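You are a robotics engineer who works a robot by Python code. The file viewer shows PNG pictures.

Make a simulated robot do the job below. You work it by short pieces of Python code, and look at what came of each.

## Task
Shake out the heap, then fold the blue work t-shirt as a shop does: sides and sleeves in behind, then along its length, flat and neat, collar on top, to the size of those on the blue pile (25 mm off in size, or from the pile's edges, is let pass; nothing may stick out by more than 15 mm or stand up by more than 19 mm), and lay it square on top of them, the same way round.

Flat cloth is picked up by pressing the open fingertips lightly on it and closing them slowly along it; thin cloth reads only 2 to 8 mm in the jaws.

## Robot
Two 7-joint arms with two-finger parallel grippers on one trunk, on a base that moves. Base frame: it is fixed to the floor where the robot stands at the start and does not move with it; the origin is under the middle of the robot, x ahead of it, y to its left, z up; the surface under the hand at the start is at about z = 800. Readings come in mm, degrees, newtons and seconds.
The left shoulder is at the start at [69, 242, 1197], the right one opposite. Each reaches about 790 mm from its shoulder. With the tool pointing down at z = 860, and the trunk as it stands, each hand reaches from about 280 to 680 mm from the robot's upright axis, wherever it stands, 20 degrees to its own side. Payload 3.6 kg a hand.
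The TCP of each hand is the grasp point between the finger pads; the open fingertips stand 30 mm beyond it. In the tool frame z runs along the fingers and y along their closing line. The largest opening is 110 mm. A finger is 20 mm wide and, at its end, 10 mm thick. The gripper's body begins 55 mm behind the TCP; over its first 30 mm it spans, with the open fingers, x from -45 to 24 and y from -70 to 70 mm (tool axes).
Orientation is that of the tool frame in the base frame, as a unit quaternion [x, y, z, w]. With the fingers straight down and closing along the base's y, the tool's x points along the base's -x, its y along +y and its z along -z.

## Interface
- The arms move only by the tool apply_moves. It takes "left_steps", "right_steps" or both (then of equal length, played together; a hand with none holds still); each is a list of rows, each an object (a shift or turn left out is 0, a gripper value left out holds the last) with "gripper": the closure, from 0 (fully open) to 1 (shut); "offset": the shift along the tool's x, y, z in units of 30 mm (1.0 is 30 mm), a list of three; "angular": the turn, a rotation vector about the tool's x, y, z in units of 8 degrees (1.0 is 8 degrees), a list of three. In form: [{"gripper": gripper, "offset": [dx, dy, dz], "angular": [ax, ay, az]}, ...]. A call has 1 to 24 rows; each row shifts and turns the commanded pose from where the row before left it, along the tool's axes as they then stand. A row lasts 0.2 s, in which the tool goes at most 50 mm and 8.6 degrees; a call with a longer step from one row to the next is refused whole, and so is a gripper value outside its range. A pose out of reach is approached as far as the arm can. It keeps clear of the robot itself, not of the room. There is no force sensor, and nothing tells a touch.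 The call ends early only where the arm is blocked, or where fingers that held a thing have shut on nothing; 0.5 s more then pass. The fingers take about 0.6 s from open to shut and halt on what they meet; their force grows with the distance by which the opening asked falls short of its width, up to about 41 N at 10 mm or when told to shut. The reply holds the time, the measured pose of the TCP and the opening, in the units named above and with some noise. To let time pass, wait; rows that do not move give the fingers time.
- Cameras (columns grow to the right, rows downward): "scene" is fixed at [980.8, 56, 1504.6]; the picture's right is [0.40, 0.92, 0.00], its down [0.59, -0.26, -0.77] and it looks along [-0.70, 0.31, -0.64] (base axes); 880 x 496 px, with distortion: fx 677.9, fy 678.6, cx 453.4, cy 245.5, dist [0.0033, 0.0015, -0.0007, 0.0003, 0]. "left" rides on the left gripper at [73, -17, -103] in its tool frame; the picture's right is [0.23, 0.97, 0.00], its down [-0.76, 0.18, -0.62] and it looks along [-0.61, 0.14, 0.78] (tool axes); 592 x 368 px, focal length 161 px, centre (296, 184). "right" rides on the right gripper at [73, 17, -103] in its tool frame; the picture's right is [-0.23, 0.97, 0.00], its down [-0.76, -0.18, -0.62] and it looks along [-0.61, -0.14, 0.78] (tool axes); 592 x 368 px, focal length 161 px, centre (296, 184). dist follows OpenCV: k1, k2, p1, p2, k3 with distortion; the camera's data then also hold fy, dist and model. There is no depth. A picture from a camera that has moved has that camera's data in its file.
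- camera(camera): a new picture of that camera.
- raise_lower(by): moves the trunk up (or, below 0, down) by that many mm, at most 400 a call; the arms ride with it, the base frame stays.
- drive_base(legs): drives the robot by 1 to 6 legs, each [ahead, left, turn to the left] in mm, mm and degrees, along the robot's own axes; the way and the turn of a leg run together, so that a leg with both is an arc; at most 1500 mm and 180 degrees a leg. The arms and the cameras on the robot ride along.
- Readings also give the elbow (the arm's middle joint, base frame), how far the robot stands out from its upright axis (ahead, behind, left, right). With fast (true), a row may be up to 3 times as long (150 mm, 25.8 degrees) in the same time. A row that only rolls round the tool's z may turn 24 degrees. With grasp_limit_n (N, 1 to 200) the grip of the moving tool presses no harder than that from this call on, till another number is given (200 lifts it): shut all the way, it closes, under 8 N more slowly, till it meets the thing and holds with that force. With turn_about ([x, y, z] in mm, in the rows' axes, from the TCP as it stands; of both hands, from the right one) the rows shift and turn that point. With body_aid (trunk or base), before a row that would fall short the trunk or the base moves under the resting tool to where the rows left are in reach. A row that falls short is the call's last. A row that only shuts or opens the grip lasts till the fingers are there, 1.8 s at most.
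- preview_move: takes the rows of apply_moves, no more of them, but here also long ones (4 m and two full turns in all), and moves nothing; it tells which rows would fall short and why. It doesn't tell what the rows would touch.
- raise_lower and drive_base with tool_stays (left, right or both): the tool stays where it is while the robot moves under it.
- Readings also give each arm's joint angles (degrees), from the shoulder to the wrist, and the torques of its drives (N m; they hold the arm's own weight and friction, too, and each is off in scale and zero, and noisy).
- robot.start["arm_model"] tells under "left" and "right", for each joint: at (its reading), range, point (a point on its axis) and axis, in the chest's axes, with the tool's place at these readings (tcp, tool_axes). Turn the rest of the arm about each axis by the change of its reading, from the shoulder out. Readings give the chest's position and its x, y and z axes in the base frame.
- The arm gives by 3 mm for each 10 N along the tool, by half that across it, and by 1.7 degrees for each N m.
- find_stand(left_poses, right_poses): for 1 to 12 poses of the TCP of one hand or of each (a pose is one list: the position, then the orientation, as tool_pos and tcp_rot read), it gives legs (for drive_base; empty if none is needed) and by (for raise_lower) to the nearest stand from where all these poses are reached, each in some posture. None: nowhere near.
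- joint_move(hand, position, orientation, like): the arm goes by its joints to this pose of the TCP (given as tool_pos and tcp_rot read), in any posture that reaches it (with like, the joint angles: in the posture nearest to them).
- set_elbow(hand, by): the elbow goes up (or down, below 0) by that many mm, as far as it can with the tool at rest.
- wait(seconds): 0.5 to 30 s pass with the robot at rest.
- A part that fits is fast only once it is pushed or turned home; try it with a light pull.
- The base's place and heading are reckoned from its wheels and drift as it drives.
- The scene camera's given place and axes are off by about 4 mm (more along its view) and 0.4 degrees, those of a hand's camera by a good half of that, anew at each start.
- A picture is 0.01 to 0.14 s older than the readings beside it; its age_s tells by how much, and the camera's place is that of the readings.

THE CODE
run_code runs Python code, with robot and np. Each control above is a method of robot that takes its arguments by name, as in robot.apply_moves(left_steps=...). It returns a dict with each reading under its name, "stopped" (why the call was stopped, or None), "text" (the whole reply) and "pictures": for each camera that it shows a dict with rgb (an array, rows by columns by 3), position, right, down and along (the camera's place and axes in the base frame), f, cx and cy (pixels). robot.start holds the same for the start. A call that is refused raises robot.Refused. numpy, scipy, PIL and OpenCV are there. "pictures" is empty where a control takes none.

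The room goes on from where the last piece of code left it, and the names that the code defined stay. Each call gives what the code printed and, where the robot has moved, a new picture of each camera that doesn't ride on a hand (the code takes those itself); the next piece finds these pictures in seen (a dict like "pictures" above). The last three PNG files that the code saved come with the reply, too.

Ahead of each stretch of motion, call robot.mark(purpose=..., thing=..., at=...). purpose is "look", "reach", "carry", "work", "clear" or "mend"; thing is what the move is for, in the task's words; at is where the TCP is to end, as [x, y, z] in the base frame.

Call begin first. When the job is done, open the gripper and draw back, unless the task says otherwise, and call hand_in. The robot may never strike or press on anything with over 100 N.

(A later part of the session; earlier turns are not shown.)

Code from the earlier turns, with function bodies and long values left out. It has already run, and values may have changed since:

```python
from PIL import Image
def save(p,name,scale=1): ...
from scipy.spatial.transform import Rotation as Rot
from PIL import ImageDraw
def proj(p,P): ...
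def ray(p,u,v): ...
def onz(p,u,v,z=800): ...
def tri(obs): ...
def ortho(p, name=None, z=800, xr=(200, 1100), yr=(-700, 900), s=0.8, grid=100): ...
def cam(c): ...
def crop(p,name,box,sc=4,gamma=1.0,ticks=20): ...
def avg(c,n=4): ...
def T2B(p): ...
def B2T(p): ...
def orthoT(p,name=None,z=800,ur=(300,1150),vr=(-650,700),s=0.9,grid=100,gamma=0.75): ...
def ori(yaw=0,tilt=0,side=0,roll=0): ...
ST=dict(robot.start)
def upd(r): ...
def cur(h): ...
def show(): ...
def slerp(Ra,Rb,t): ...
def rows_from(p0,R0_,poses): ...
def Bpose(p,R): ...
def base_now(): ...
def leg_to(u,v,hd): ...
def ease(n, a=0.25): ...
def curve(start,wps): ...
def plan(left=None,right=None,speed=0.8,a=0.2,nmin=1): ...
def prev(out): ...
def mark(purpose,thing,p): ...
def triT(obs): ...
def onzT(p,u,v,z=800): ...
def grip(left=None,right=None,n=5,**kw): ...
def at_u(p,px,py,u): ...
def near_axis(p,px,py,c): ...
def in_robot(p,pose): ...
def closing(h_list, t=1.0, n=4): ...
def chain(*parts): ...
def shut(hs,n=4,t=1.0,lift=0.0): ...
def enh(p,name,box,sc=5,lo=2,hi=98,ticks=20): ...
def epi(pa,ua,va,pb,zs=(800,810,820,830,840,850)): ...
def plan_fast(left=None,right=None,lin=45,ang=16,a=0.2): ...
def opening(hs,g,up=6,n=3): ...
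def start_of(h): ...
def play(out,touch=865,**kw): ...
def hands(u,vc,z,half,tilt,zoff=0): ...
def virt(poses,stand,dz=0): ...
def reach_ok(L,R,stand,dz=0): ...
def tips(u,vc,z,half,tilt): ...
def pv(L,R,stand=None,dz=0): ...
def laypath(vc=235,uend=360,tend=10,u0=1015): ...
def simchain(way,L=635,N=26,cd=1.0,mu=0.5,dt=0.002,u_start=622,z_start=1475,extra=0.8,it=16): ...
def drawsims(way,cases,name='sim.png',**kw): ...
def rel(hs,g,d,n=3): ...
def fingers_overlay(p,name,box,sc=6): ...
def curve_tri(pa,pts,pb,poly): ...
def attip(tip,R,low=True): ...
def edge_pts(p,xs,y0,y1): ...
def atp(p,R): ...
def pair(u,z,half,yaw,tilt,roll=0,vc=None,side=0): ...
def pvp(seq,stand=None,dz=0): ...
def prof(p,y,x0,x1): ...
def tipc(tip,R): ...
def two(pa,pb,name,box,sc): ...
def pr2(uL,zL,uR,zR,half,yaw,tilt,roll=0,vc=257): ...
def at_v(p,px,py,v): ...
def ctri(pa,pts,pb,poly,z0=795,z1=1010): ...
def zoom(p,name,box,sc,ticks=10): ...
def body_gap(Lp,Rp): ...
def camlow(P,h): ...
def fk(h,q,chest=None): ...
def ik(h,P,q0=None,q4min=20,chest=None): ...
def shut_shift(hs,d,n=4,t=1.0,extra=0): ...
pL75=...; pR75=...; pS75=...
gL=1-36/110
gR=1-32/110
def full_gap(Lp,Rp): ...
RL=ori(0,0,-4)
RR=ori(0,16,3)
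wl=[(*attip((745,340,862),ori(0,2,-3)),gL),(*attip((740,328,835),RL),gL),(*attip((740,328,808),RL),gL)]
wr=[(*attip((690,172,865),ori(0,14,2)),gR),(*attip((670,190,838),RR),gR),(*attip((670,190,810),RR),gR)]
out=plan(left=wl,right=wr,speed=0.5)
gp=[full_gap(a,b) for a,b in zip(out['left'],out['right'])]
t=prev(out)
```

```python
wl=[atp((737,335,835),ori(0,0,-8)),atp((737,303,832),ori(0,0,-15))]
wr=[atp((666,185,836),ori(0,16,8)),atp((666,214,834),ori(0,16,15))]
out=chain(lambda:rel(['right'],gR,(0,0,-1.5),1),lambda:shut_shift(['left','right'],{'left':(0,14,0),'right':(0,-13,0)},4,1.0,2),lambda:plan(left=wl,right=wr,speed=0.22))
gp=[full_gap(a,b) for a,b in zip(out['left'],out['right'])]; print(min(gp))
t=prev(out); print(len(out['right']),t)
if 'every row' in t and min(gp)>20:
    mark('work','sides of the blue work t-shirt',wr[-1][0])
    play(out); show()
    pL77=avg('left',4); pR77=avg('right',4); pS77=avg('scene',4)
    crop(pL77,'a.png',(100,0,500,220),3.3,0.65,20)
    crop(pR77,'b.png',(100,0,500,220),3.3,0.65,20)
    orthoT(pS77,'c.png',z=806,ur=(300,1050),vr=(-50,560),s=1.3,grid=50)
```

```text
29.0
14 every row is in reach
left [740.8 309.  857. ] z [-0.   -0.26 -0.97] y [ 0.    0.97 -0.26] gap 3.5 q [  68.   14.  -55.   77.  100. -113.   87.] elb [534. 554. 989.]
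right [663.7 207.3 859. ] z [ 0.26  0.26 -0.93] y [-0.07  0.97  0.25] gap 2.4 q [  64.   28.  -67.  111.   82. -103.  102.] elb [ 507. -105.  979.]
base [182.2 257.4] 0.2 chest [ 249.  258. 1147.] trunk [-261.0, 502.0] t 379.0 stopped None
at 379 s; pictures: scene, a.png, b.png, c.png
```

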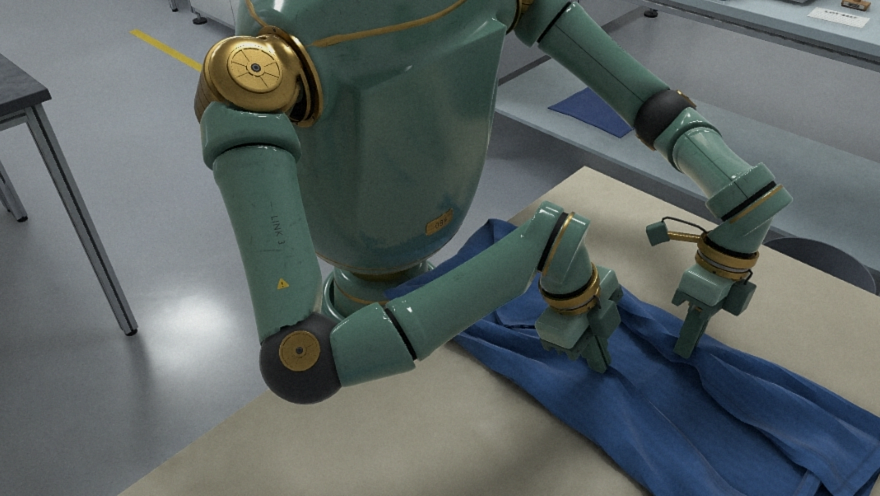

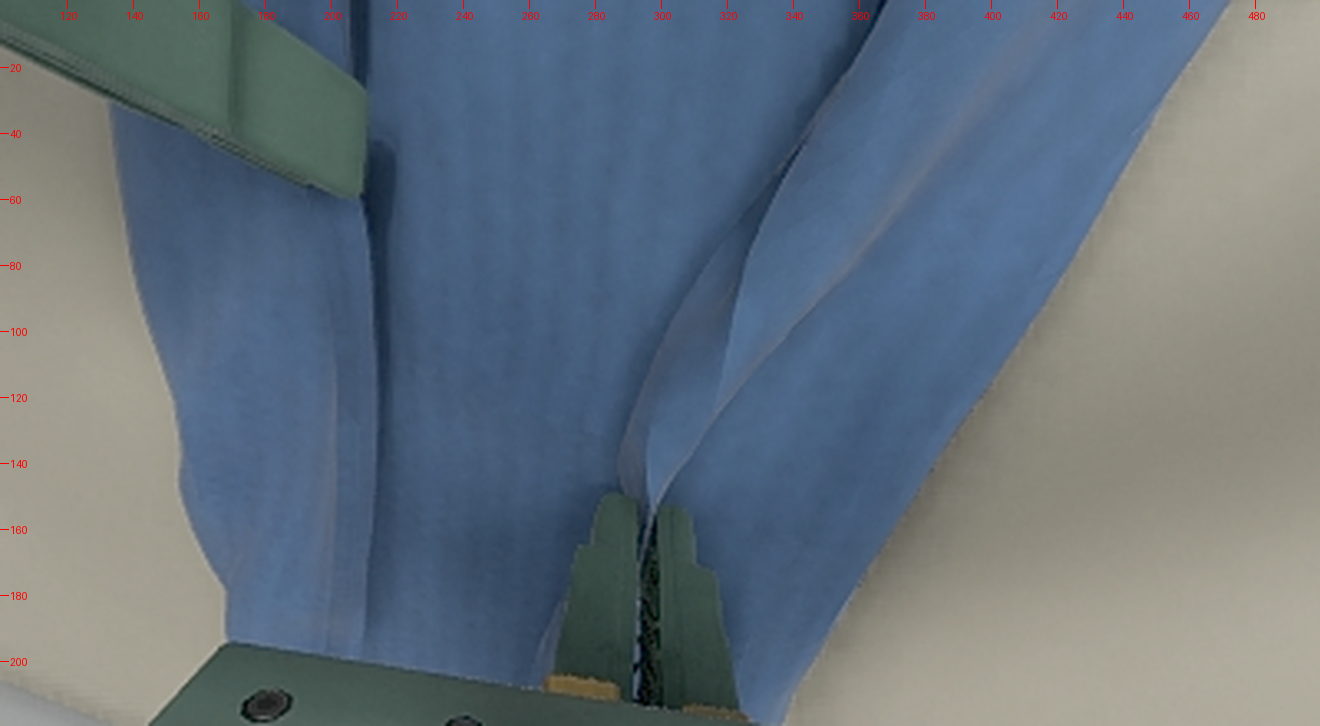

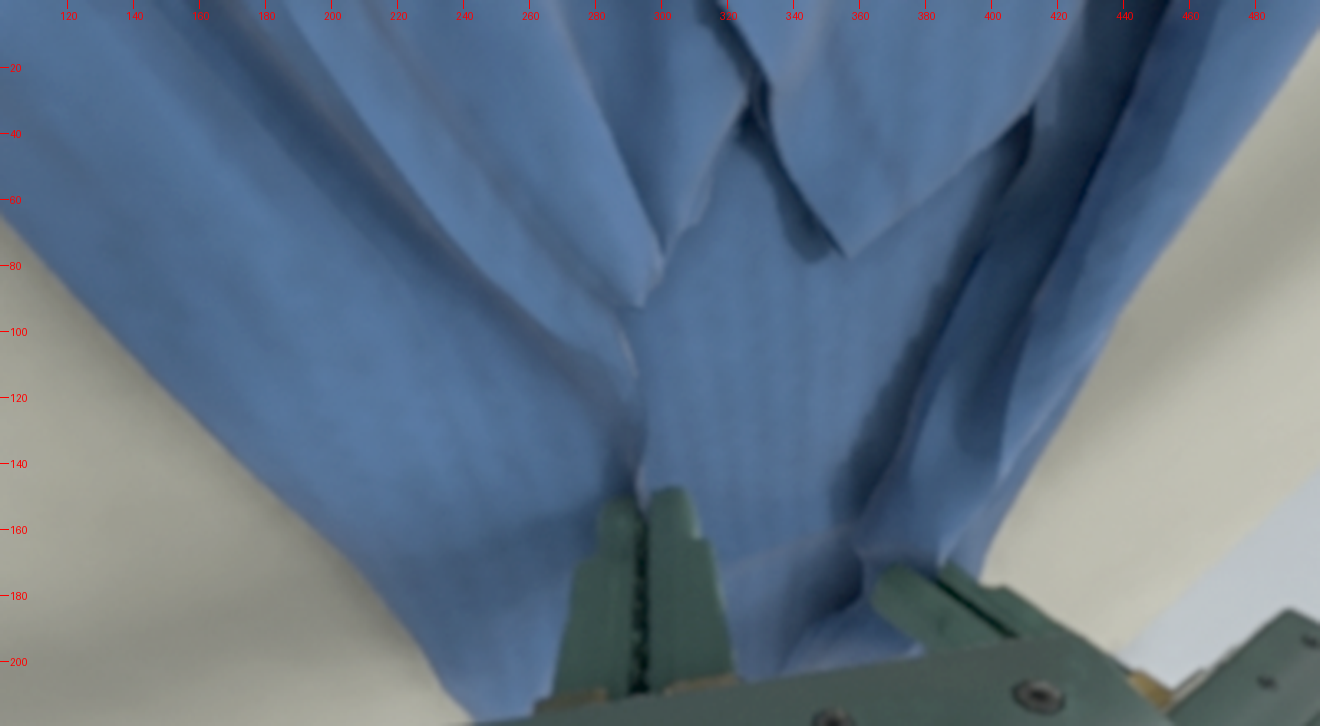

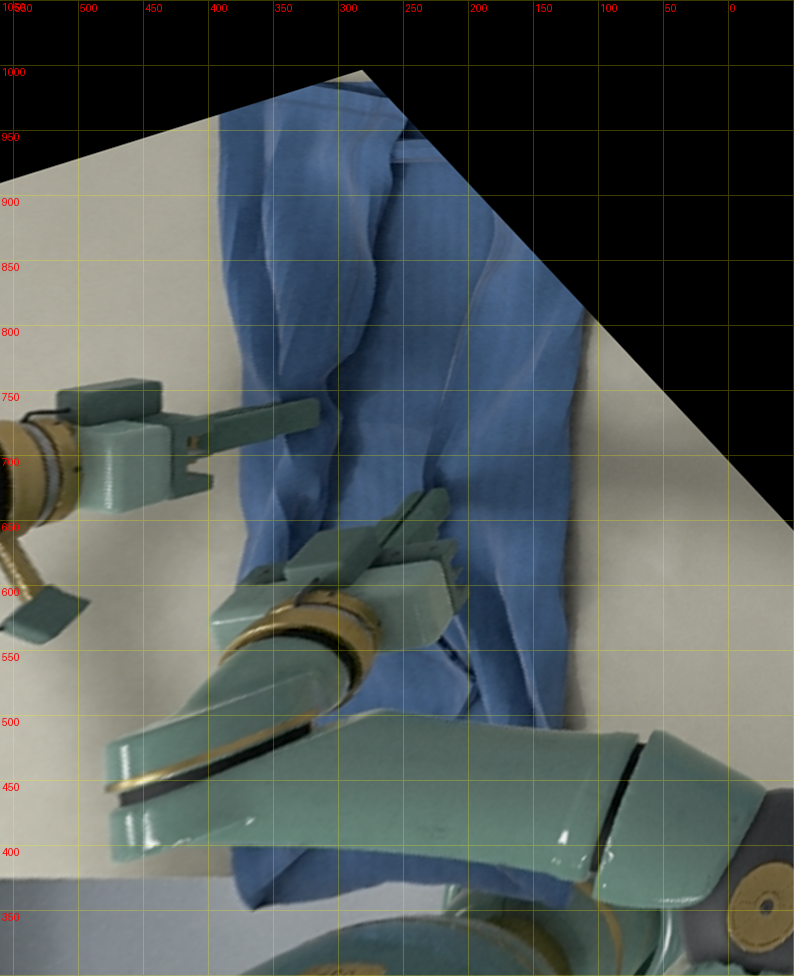

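```python
wl=[atp((737,303,816),ori(0,0,-15))]
wr=[atp((666,214,819),ori(0,16,15))]
wl2=[(*atp((745,315,865),ori(0,3,-10)),0.8),(*atp((830,360,905),ori(0,15,0)),0.7)]
wr2=[(*atp((672,203,868),ori(0,16,10)),0.8),(*atp((800,150,905),ori(0,14,0)),0.72)]
out=chain(lambda:plan(left=wl,right=wr,speed=0.2),lambda:rel(['left','right'],0.82,{'left':(0,-4,4),'right':(0,4,4)},3),lambda:plan(left=wl2,right=wr2,speed=0.55))
gp=[full_gap(a,b) for a,b in zip(out['left'],out['right'])]; print(min(gp))
t=prev(out); print(len(out['right']),t)
if 'every row' in t and min(gp)>20:
    mark('clear','sides of the blue work t-shirt',wr2[-1][0])
    play(out); show()
    pL78=avg('left',4); pR78=avg('right',4); pS78=avg('scene',4)
    orthoT(pL78,'a.png',z=808,ur=(700,1020),vr=(50,460),s=2.8,grid=50)
    orthoT(pR78,'b.png',z=811,ur=(680,1020),vr=(50,460),s=2.8,grid=50)
    orthoT(pS78,'c.png',z=806,ur=(300,1050),vr=(-50,560),s=1.3,grid=50)
```

```text
21.0
12 every row is in reach
left [827.2 359.9 930.8] z [ 0.25 -0.   -0.97] y [-0.  1. -0.] gap 33.2 q [  80.   12.  -57.   68.   88. -118.   83.] elb [ 562.  541. 1049.]
right [798.1 149.6 930.7] z [ 0.24 -0.   -0.97] y [-0.  1. -0.] gap 30.4 q [  82.   19.  -65.   78.   96. -117.   90.] elb [ 560.  -60. 1058.]
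base [182.1 257.4] 0.2 chest [ 249.  258. 1148.] trunk [-261.0, 502.0] t 382.2 stopped None
at 382 s; pictures: scene, a.png, b.png, c.png
```

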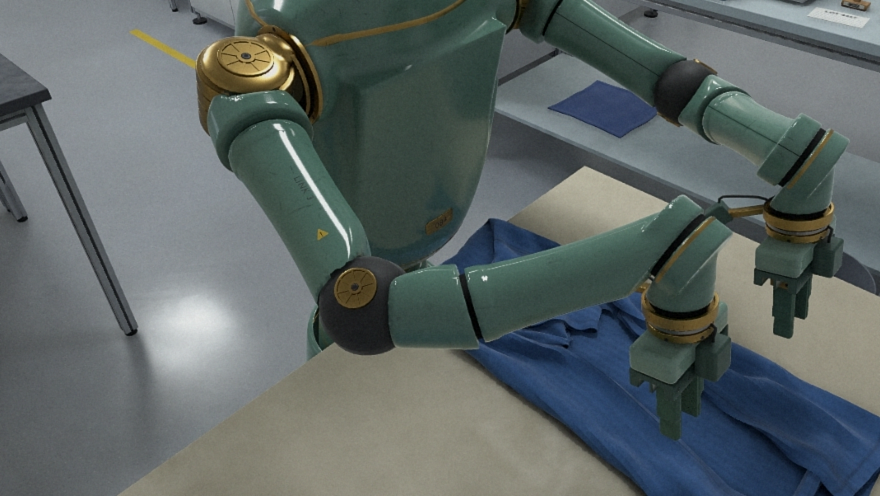

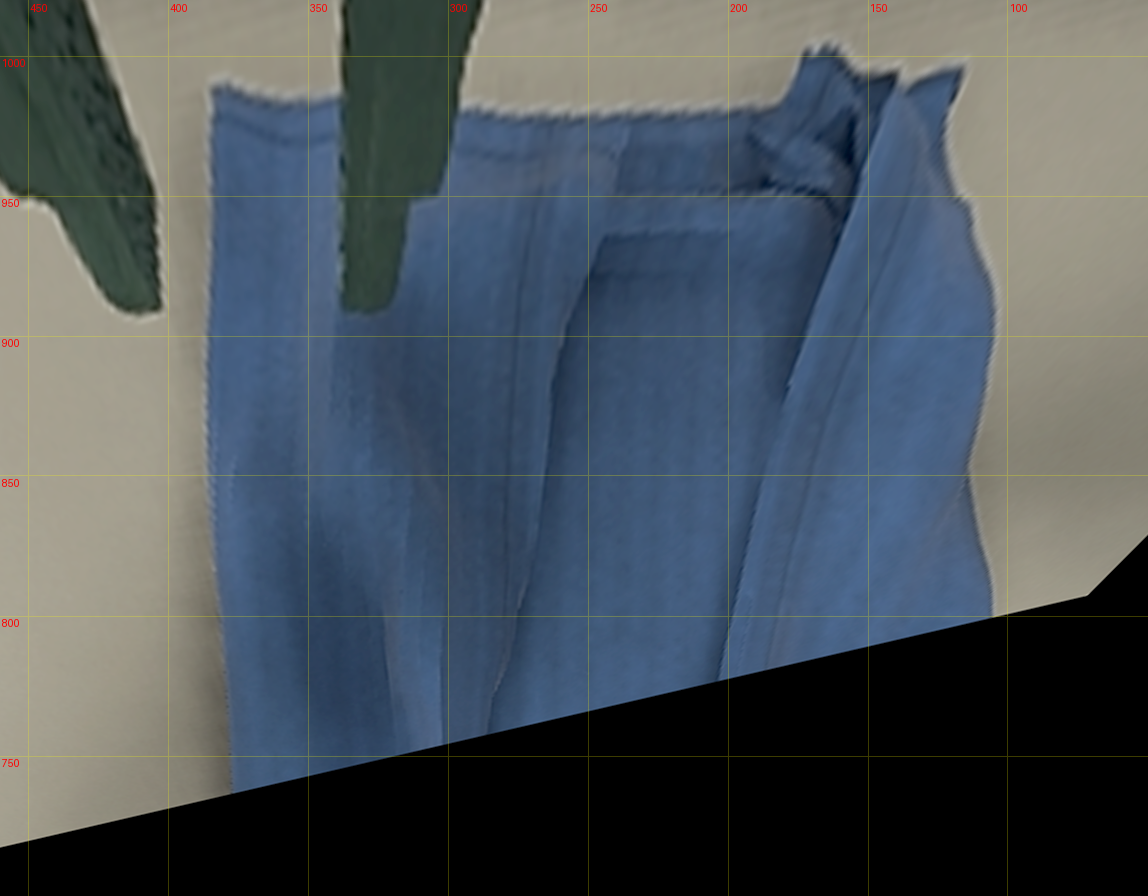

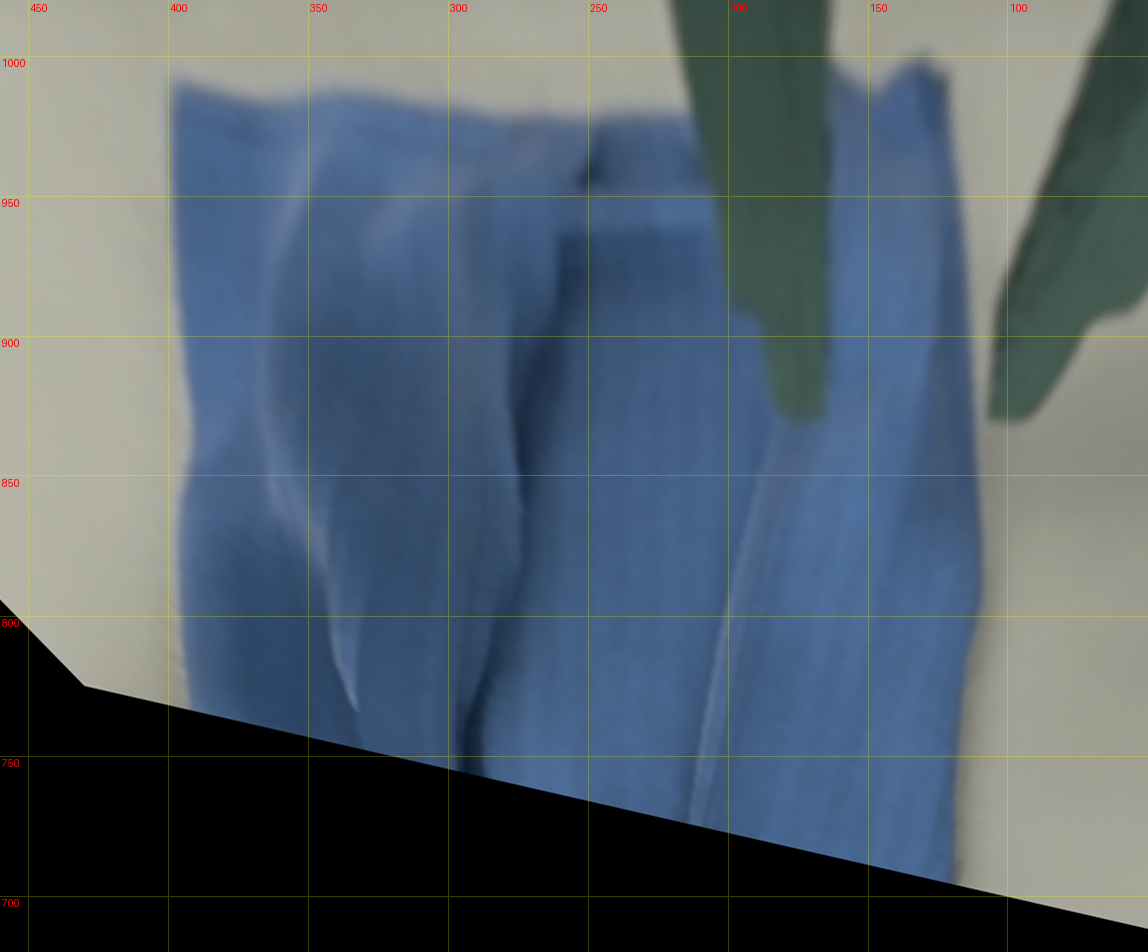

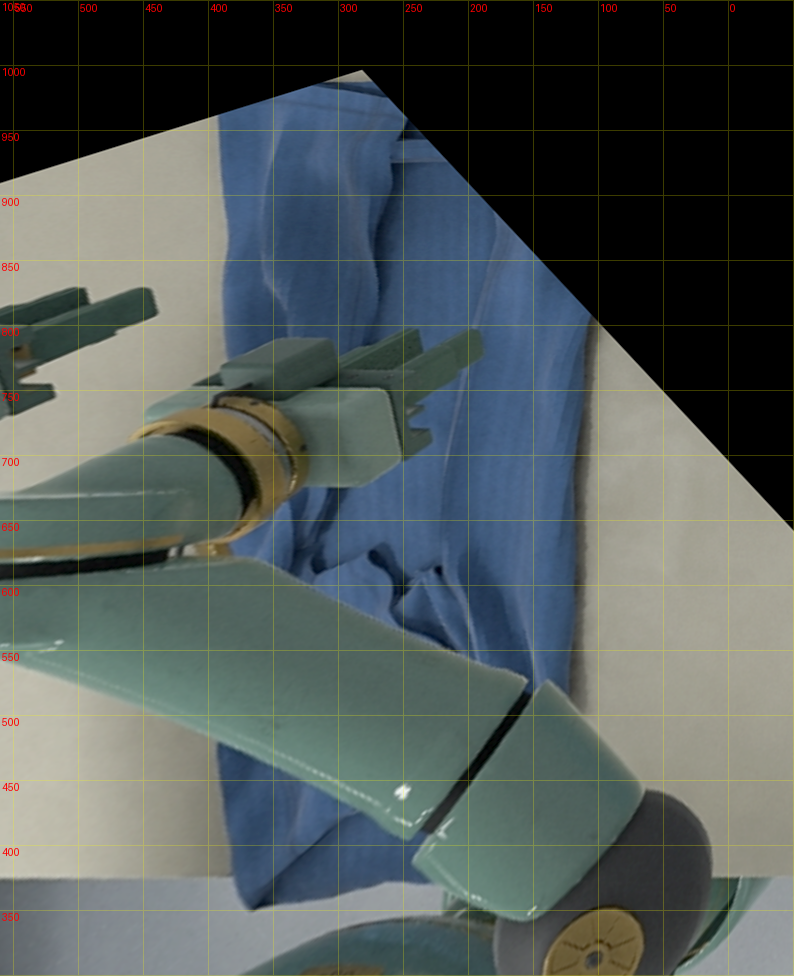

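```python
wl=[(*atp((925,345,895),ori(-8,30,0)),1-42/110)]
wr=[(*atp((930,160,890),ori(4,32,0)),0.7)]
out=plan(left=wl,right=wr,speed=0.6)
gp=[full_gap(a,b) for a,b in zip(out['left'],out['right'])]; print(min(gp))
t=prev(out); print(len(out['right']),t)
if 'every row' in t and min(gp)>20:
    mark('reach','hem of the blue work t-shirt',wr[-1][0])
    play(out); show()
    pL79=avg('left',4); pR79=avg('right',4)
    crop(pL79,'a.png',(60,0,240,120),7,0.6,10)
    crop(pR79,'b.png',(230,20,410,150),7,0.6,10)
```

```text
46.0
5 every row is in reach
left [916.6 346.7 918.7] z [ 0.49 -0.07 -0.87] y [0.14 0.99 0.  ] gap 42.0 q [ 82.   4. -57.  46.  66. -84.  51.] elb [ 569.  499. 1062.]
right [920.1 159.3 914. ] z [ 0.53  0.03 -0.85] y [-0.07  1.   -0.  ] gap 33.2 q [ 83.   7. -63.  48.  66. -82.  58.] elb [ 571.    5. 1062.]
base [182.2 257.4] 0.2 chest [ 249.  258. 1148.] trunk [-261.0, 502.0] t 383.6 stopped None
at 384 s; pictures: scene, a.png, b.png
```

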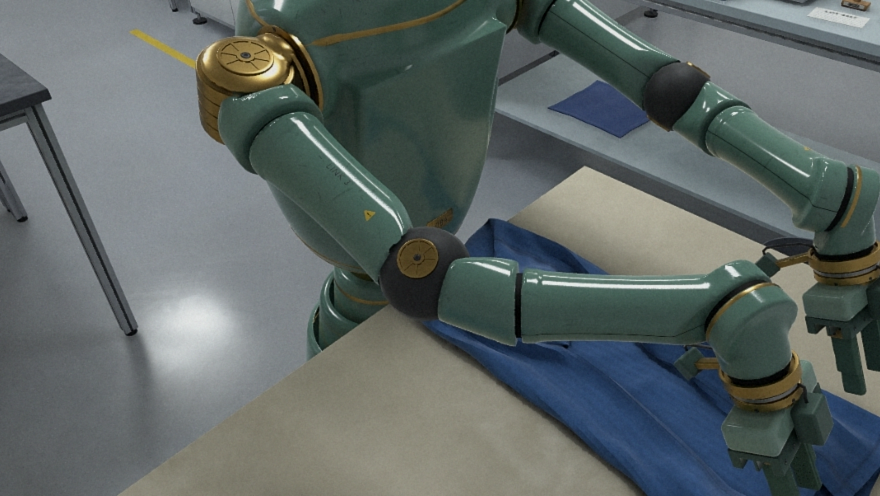

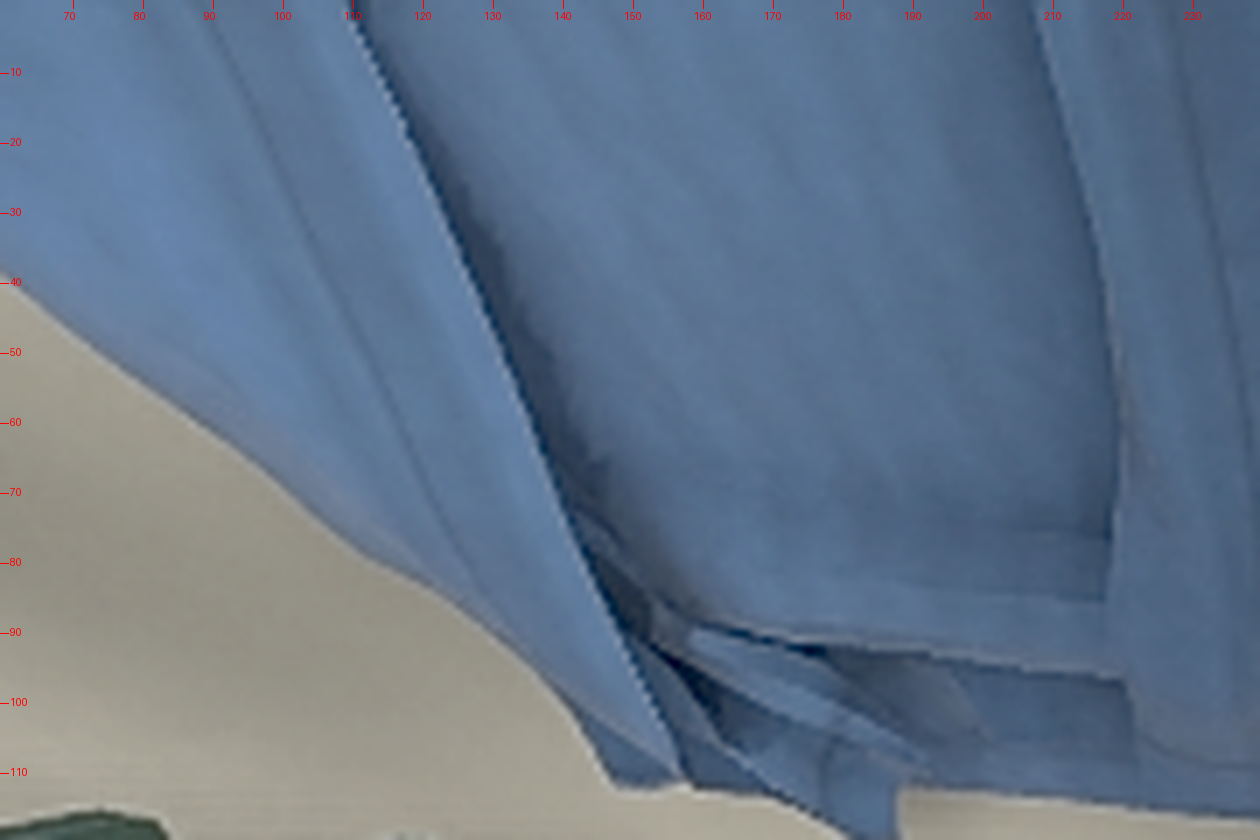

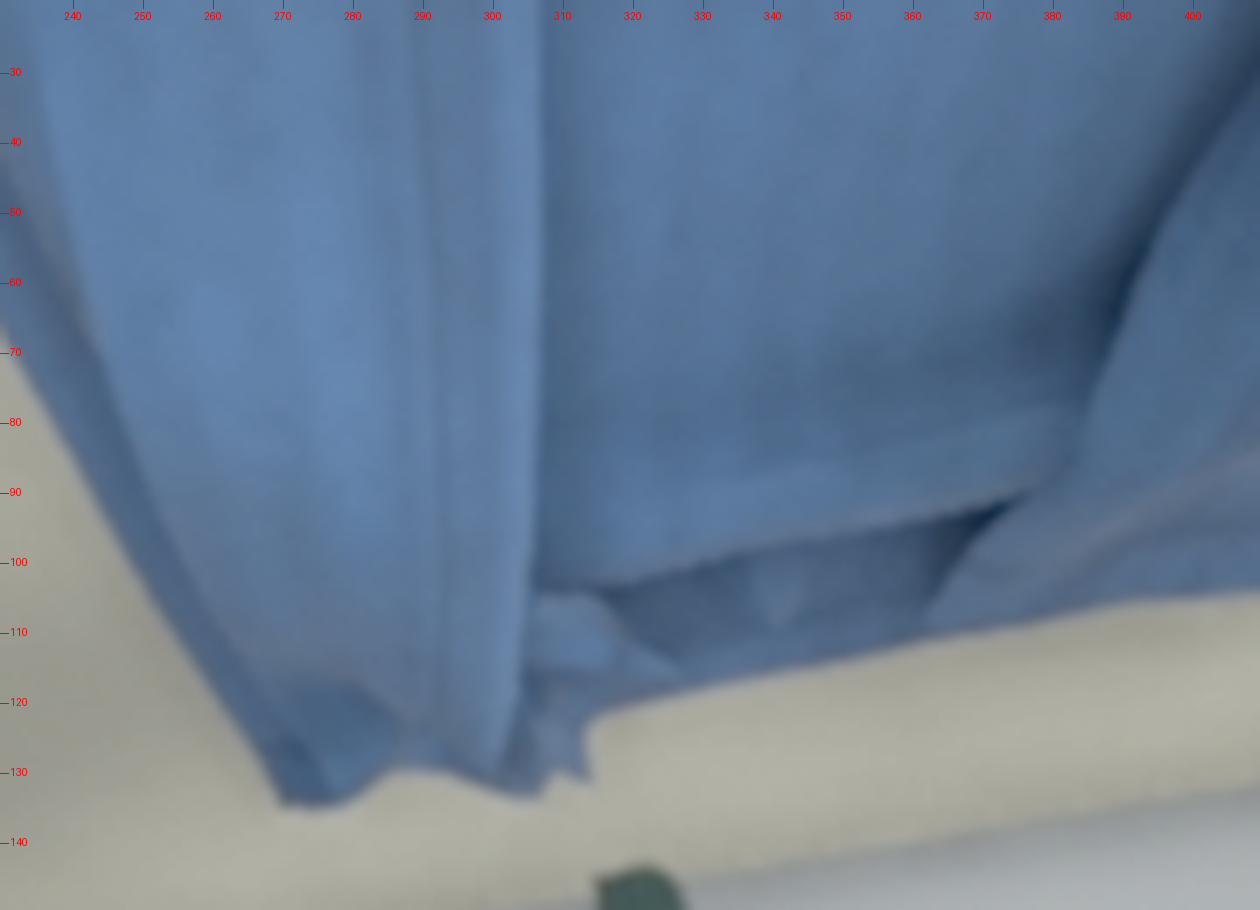

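```python
RL=ori(-10,42,0); RR=ori(10,42,-2); g=1-43/110
wl=[(*attip((948,335,850),ori(-9,38,0)),g),(*attip((956,333,820),RL),g),(*attip((956,333,798),RL),g)]
wr=[(*attip((948,162,858),ori(8,38,-1)),g),(*attip((955,163,828),RR),g),(*attip((955,163,805.3),RR),g)]
out=plan(left=wl,right=wr,speed=0.35)
gp=[full_gap(a,b) for a,b in zip(out['left'],out['right'])]; print(min(gp))
print('closed',full_gap(attip((953,318,798),ori(-11,42,-3)),attip((952,178,805),ori(11,42,3))))
t=prev(out); print(len(out['right']),t)
if 'every row' in t and min(gp)>20:
    mark('reach','hem of the blue work t-shirt',wr[-1][0])
    play(out); show(); print(ST['left_joint torques'],ST['right_joint torques'])
    pL80=avg('left',4); pR80=avg('right',4)
    crop(pL80,'a.png',(100,60,440,220),3.9,0.6,20)
    crop(pR80,'b.png',(160,60,500,220),3.9,0.6,20)
```

```text
37.0
closed 22.0
6 every row is in reach
left [936.  336.  828.9] z [ 0.66 -0.12 -0.74] y [0.18 0.98 0.  ] gap 42.0 q [ 75.   1. -63.  36.  48. -52.  43.] elb [ 553.  482. 1020.]
right [934.8 160.4 834.3] z [ 0.67  0.08 -0.74] y [-0.15  0.99 -0.03] gap 43.4 q [ 75.   7. -68.  43.  50. -55.  50.] elb [ 556.    9. 1020.]
base [182.2 257.4] 0.2 chest [ 248.  258. 1148.] trunk [-261.0, 502.0] t 385.2 stopped None
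[15.4, -0.57, 3.27, 2.69, -0.03, -0.11, -0.07] [19.01, -0.58, 2.21, 4.28, -0.27, 0.16, 0.05]
at 385 s; pictures: scene, a.png, b.png
```

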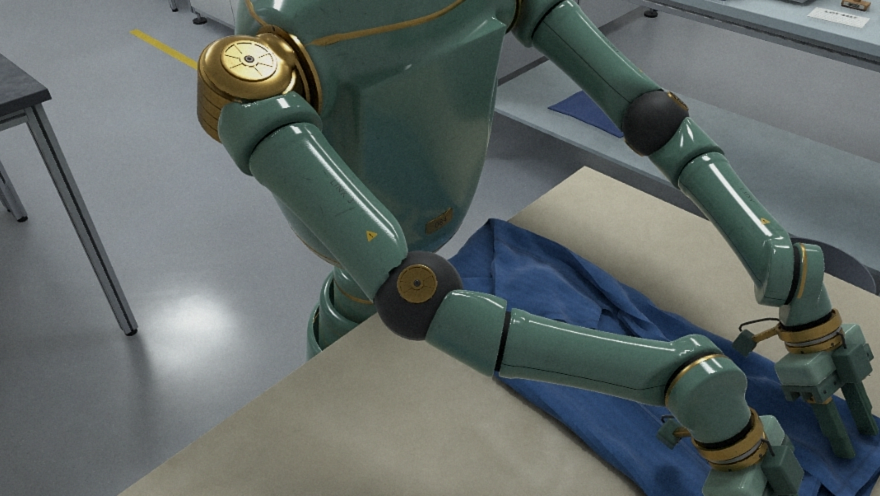

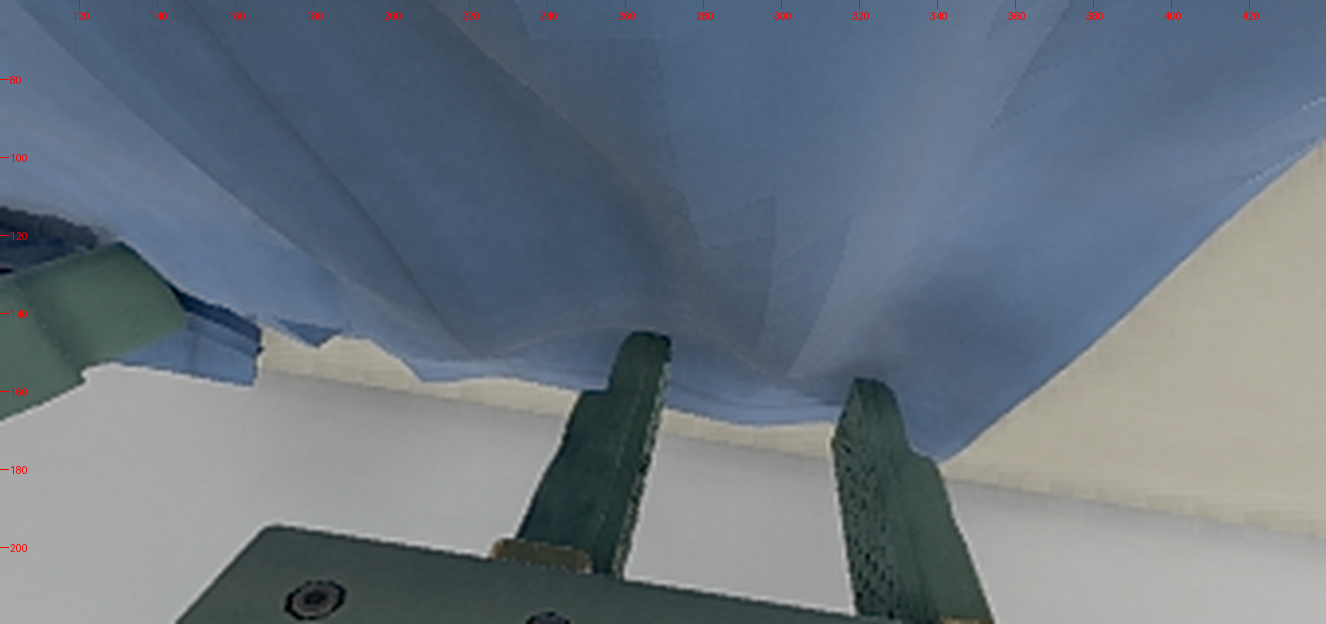

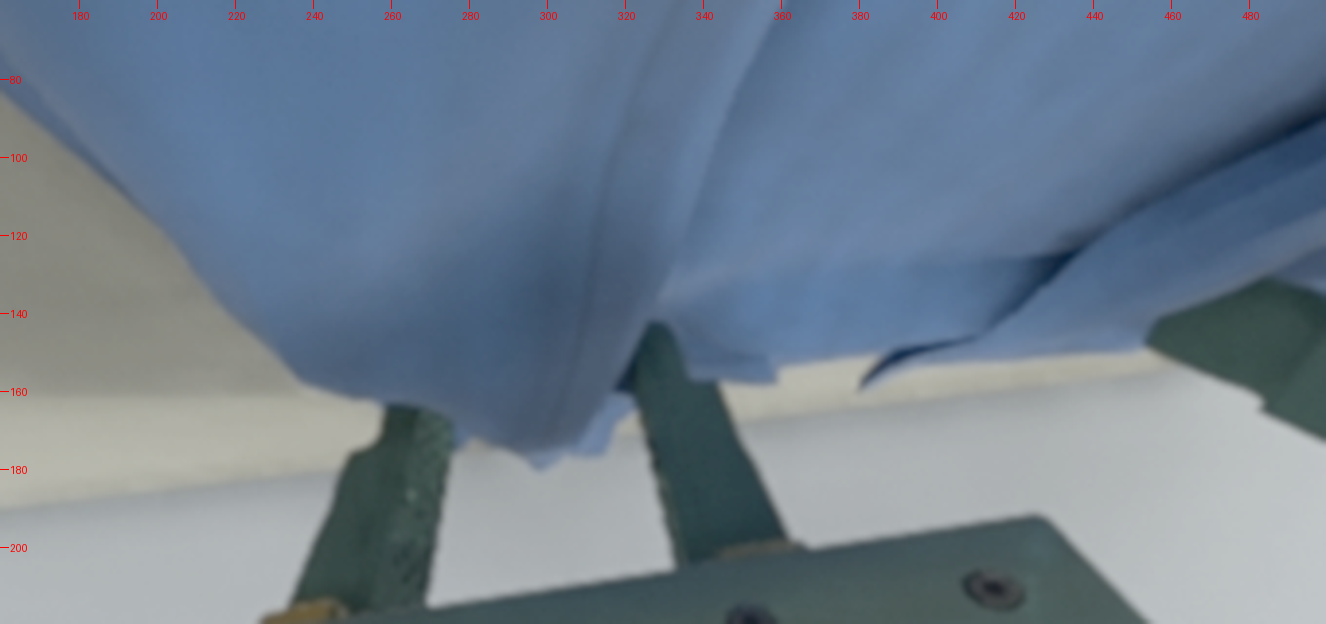

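```python
def close_to(T,n=7,extra=2):
    out={}
    for h,P in T.items():
        p,R,g0=start_of(h); S=Slerp([0,1],Rot.from_matrix([R,P[1]]))
        out[h]=[(p+(P[0]-p)*s,S(s**2).as_matrix(),g0+(1-g0)*s) for s in np.linspace(0,1,n+1)[1:]]
        out[h]+=[out[h][-1]]*extra
    return out
from scipy.spatial.transform import Slerp
T={'left':attip((953,318,798),ori(-11,42,-3)),'right':attip((952,178,804.3),ori(11,42,3))}
wl=[atp((946,319,850),ori(-11,44,-3))]; wr=[atp((945,177,856),ori(11,44,3))]
out=chain(lambda:rel(['right'],g,(0,0,-1.2),1),lambda:close_to(T),lambda:plan(left=wl,right=wr,speed=0.25))
gp=[full_gap(a,b) for a,b in zip(out['left'],out['right'])]; print(min(gp))
t=prev(out); print(len(out['right']),t)
if 'every row' in t and min(gp)>15:
    mark('work','hem of the blue work t-shirt',wr[-1][0])
    play(out); show()
    pL81=avg('left',4); pR81=avg('right',4); pS81=avg('scene',4)
    crop(pL81,'a.png',(60,0,500,220),3,0.6,20)
    crop(pR81,'b.png',(100,0,540,220),3,0.6,20)
    crop(pS81,'c.png',(560,300,880,496),4,0.6,20)
```

```text
22.0
14 every row is in reach
left [932.2 323.1 870.2] z [ 0.67 -0.18 -0.72] y [ 0.22  0.97 -0.04] gap 2.8 q [ 76.   6. -62.  48.  52. -58.  46.] elb [ 556.  506. 1024.]
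right [931.6 173.5 876.6] z [ 0.67  0.18 -0.72] y [-0.22  0.97  0.04] gap 5.6 q [ 76.  11. -64.  53.  55. -58.  48.] elb [ 557.  -15. 1025.]
base [182.2 257.4] 0.2 chest [ 249.  258. 1148.] trunk [-261.0, 502.0] t 388.6 stopped None
at 389 s; pictures: scene, a.png, b.png, c.png
```

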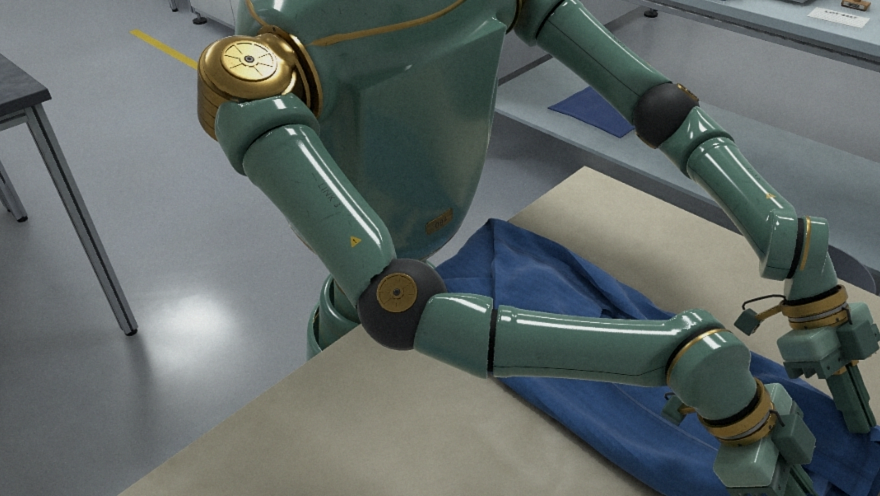

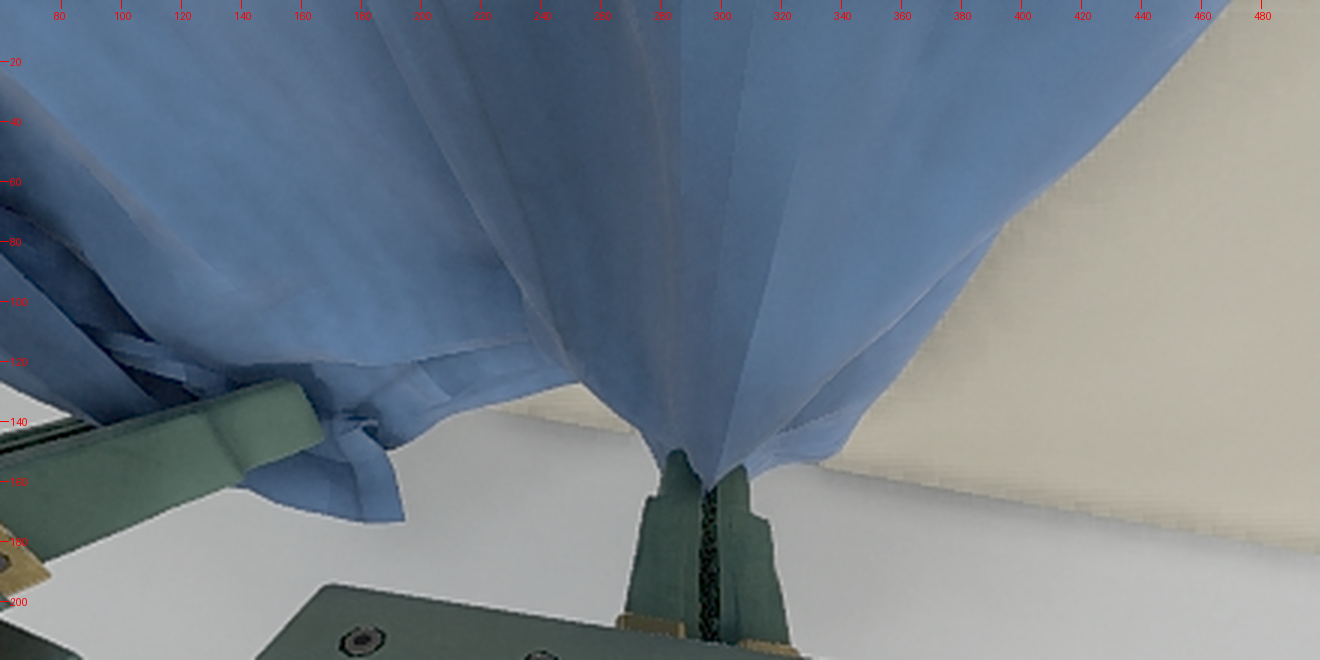

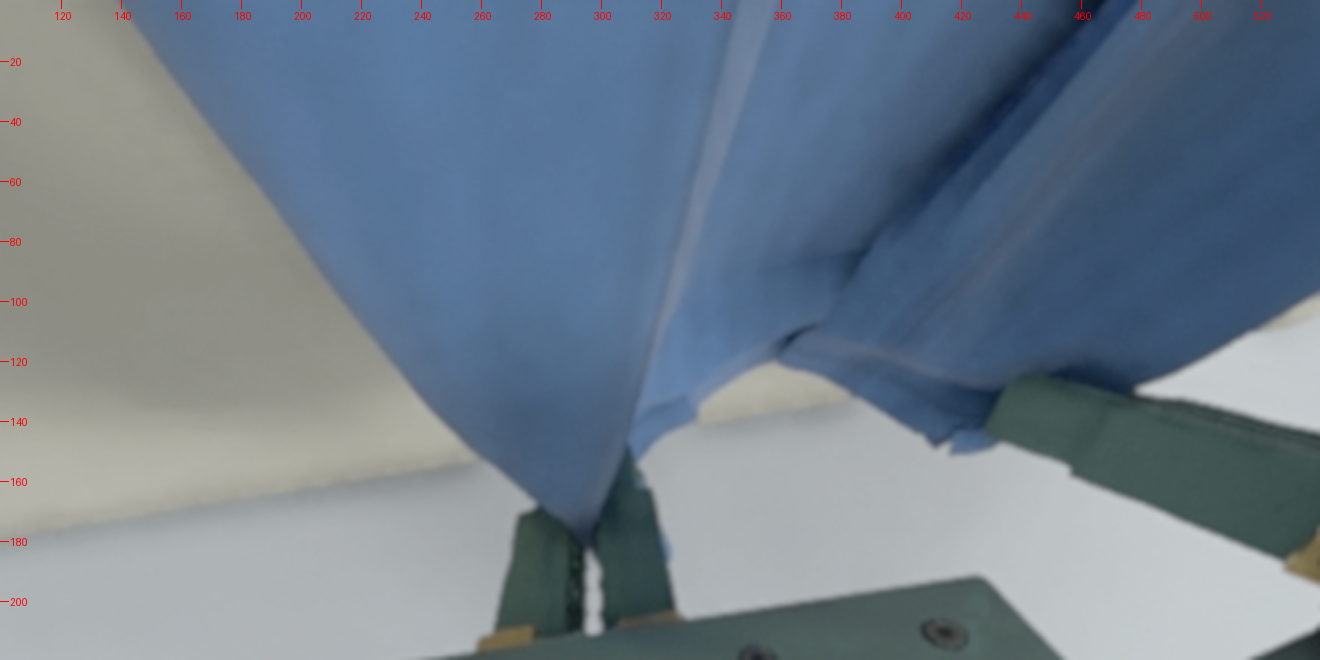

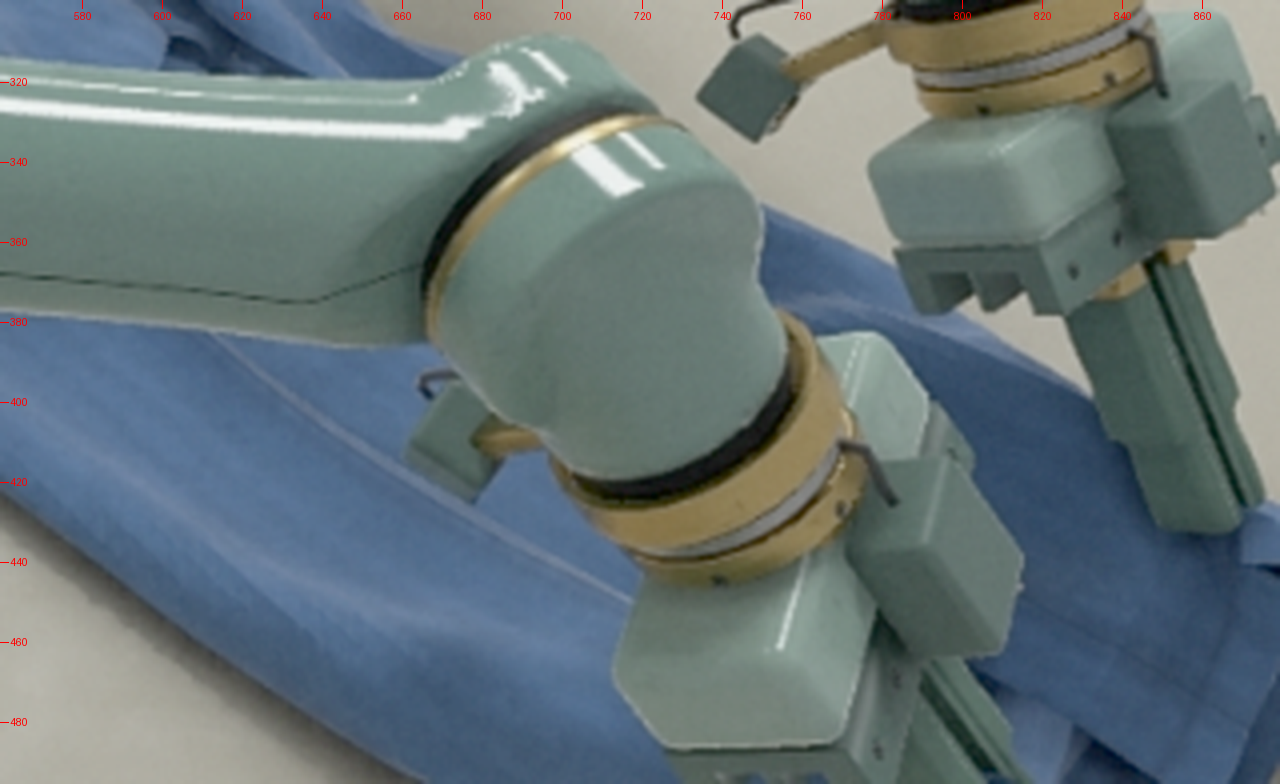

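```python
def overlay(p,name,box,sc,lines,gamma=0.6):
    crop(p,name,box,sc,gamma,20); im=Image.open(name); d=ImageDraw.Draw(im)
    for P,col in lines:
        uv=proj(p,T2B(np.array(P,float))); d.line([((x-box[0]+.5)*sc,(y-box[1]+.5)*sc) for x,y in uv if np.isfinite(x)],fill=col,width=1)
    im.save(name)
hem=[(976,v,799) for v in range(120,390,10)]; rim=[(u,384,803) for u in range(860,990,10)]
hem2=[(970,v,835) for v in range(170,330,10)]
overlay(pL81,'a.png',(140,40,440,200),4.4,[(hem,(255,0,0)),(rim,(255,0,0)),(hem2,(0,255,0))])
hemR=[(976,v,806) for v in range(120,390,10)]
overlay(pR81,'b.png',(240,60,540,200),4.4,[(hemR,(255,0,0)),([(970,v,841) for v in range(170,330,10)],(0,255,0))])
orthoT(pS81,'c.png',z=803,ur=(850,1010),vr=(200,460),s=5,grid=25,gamma=0.6)
```

```text
at 389 s; pictures: a.png, b.png, c.png
```

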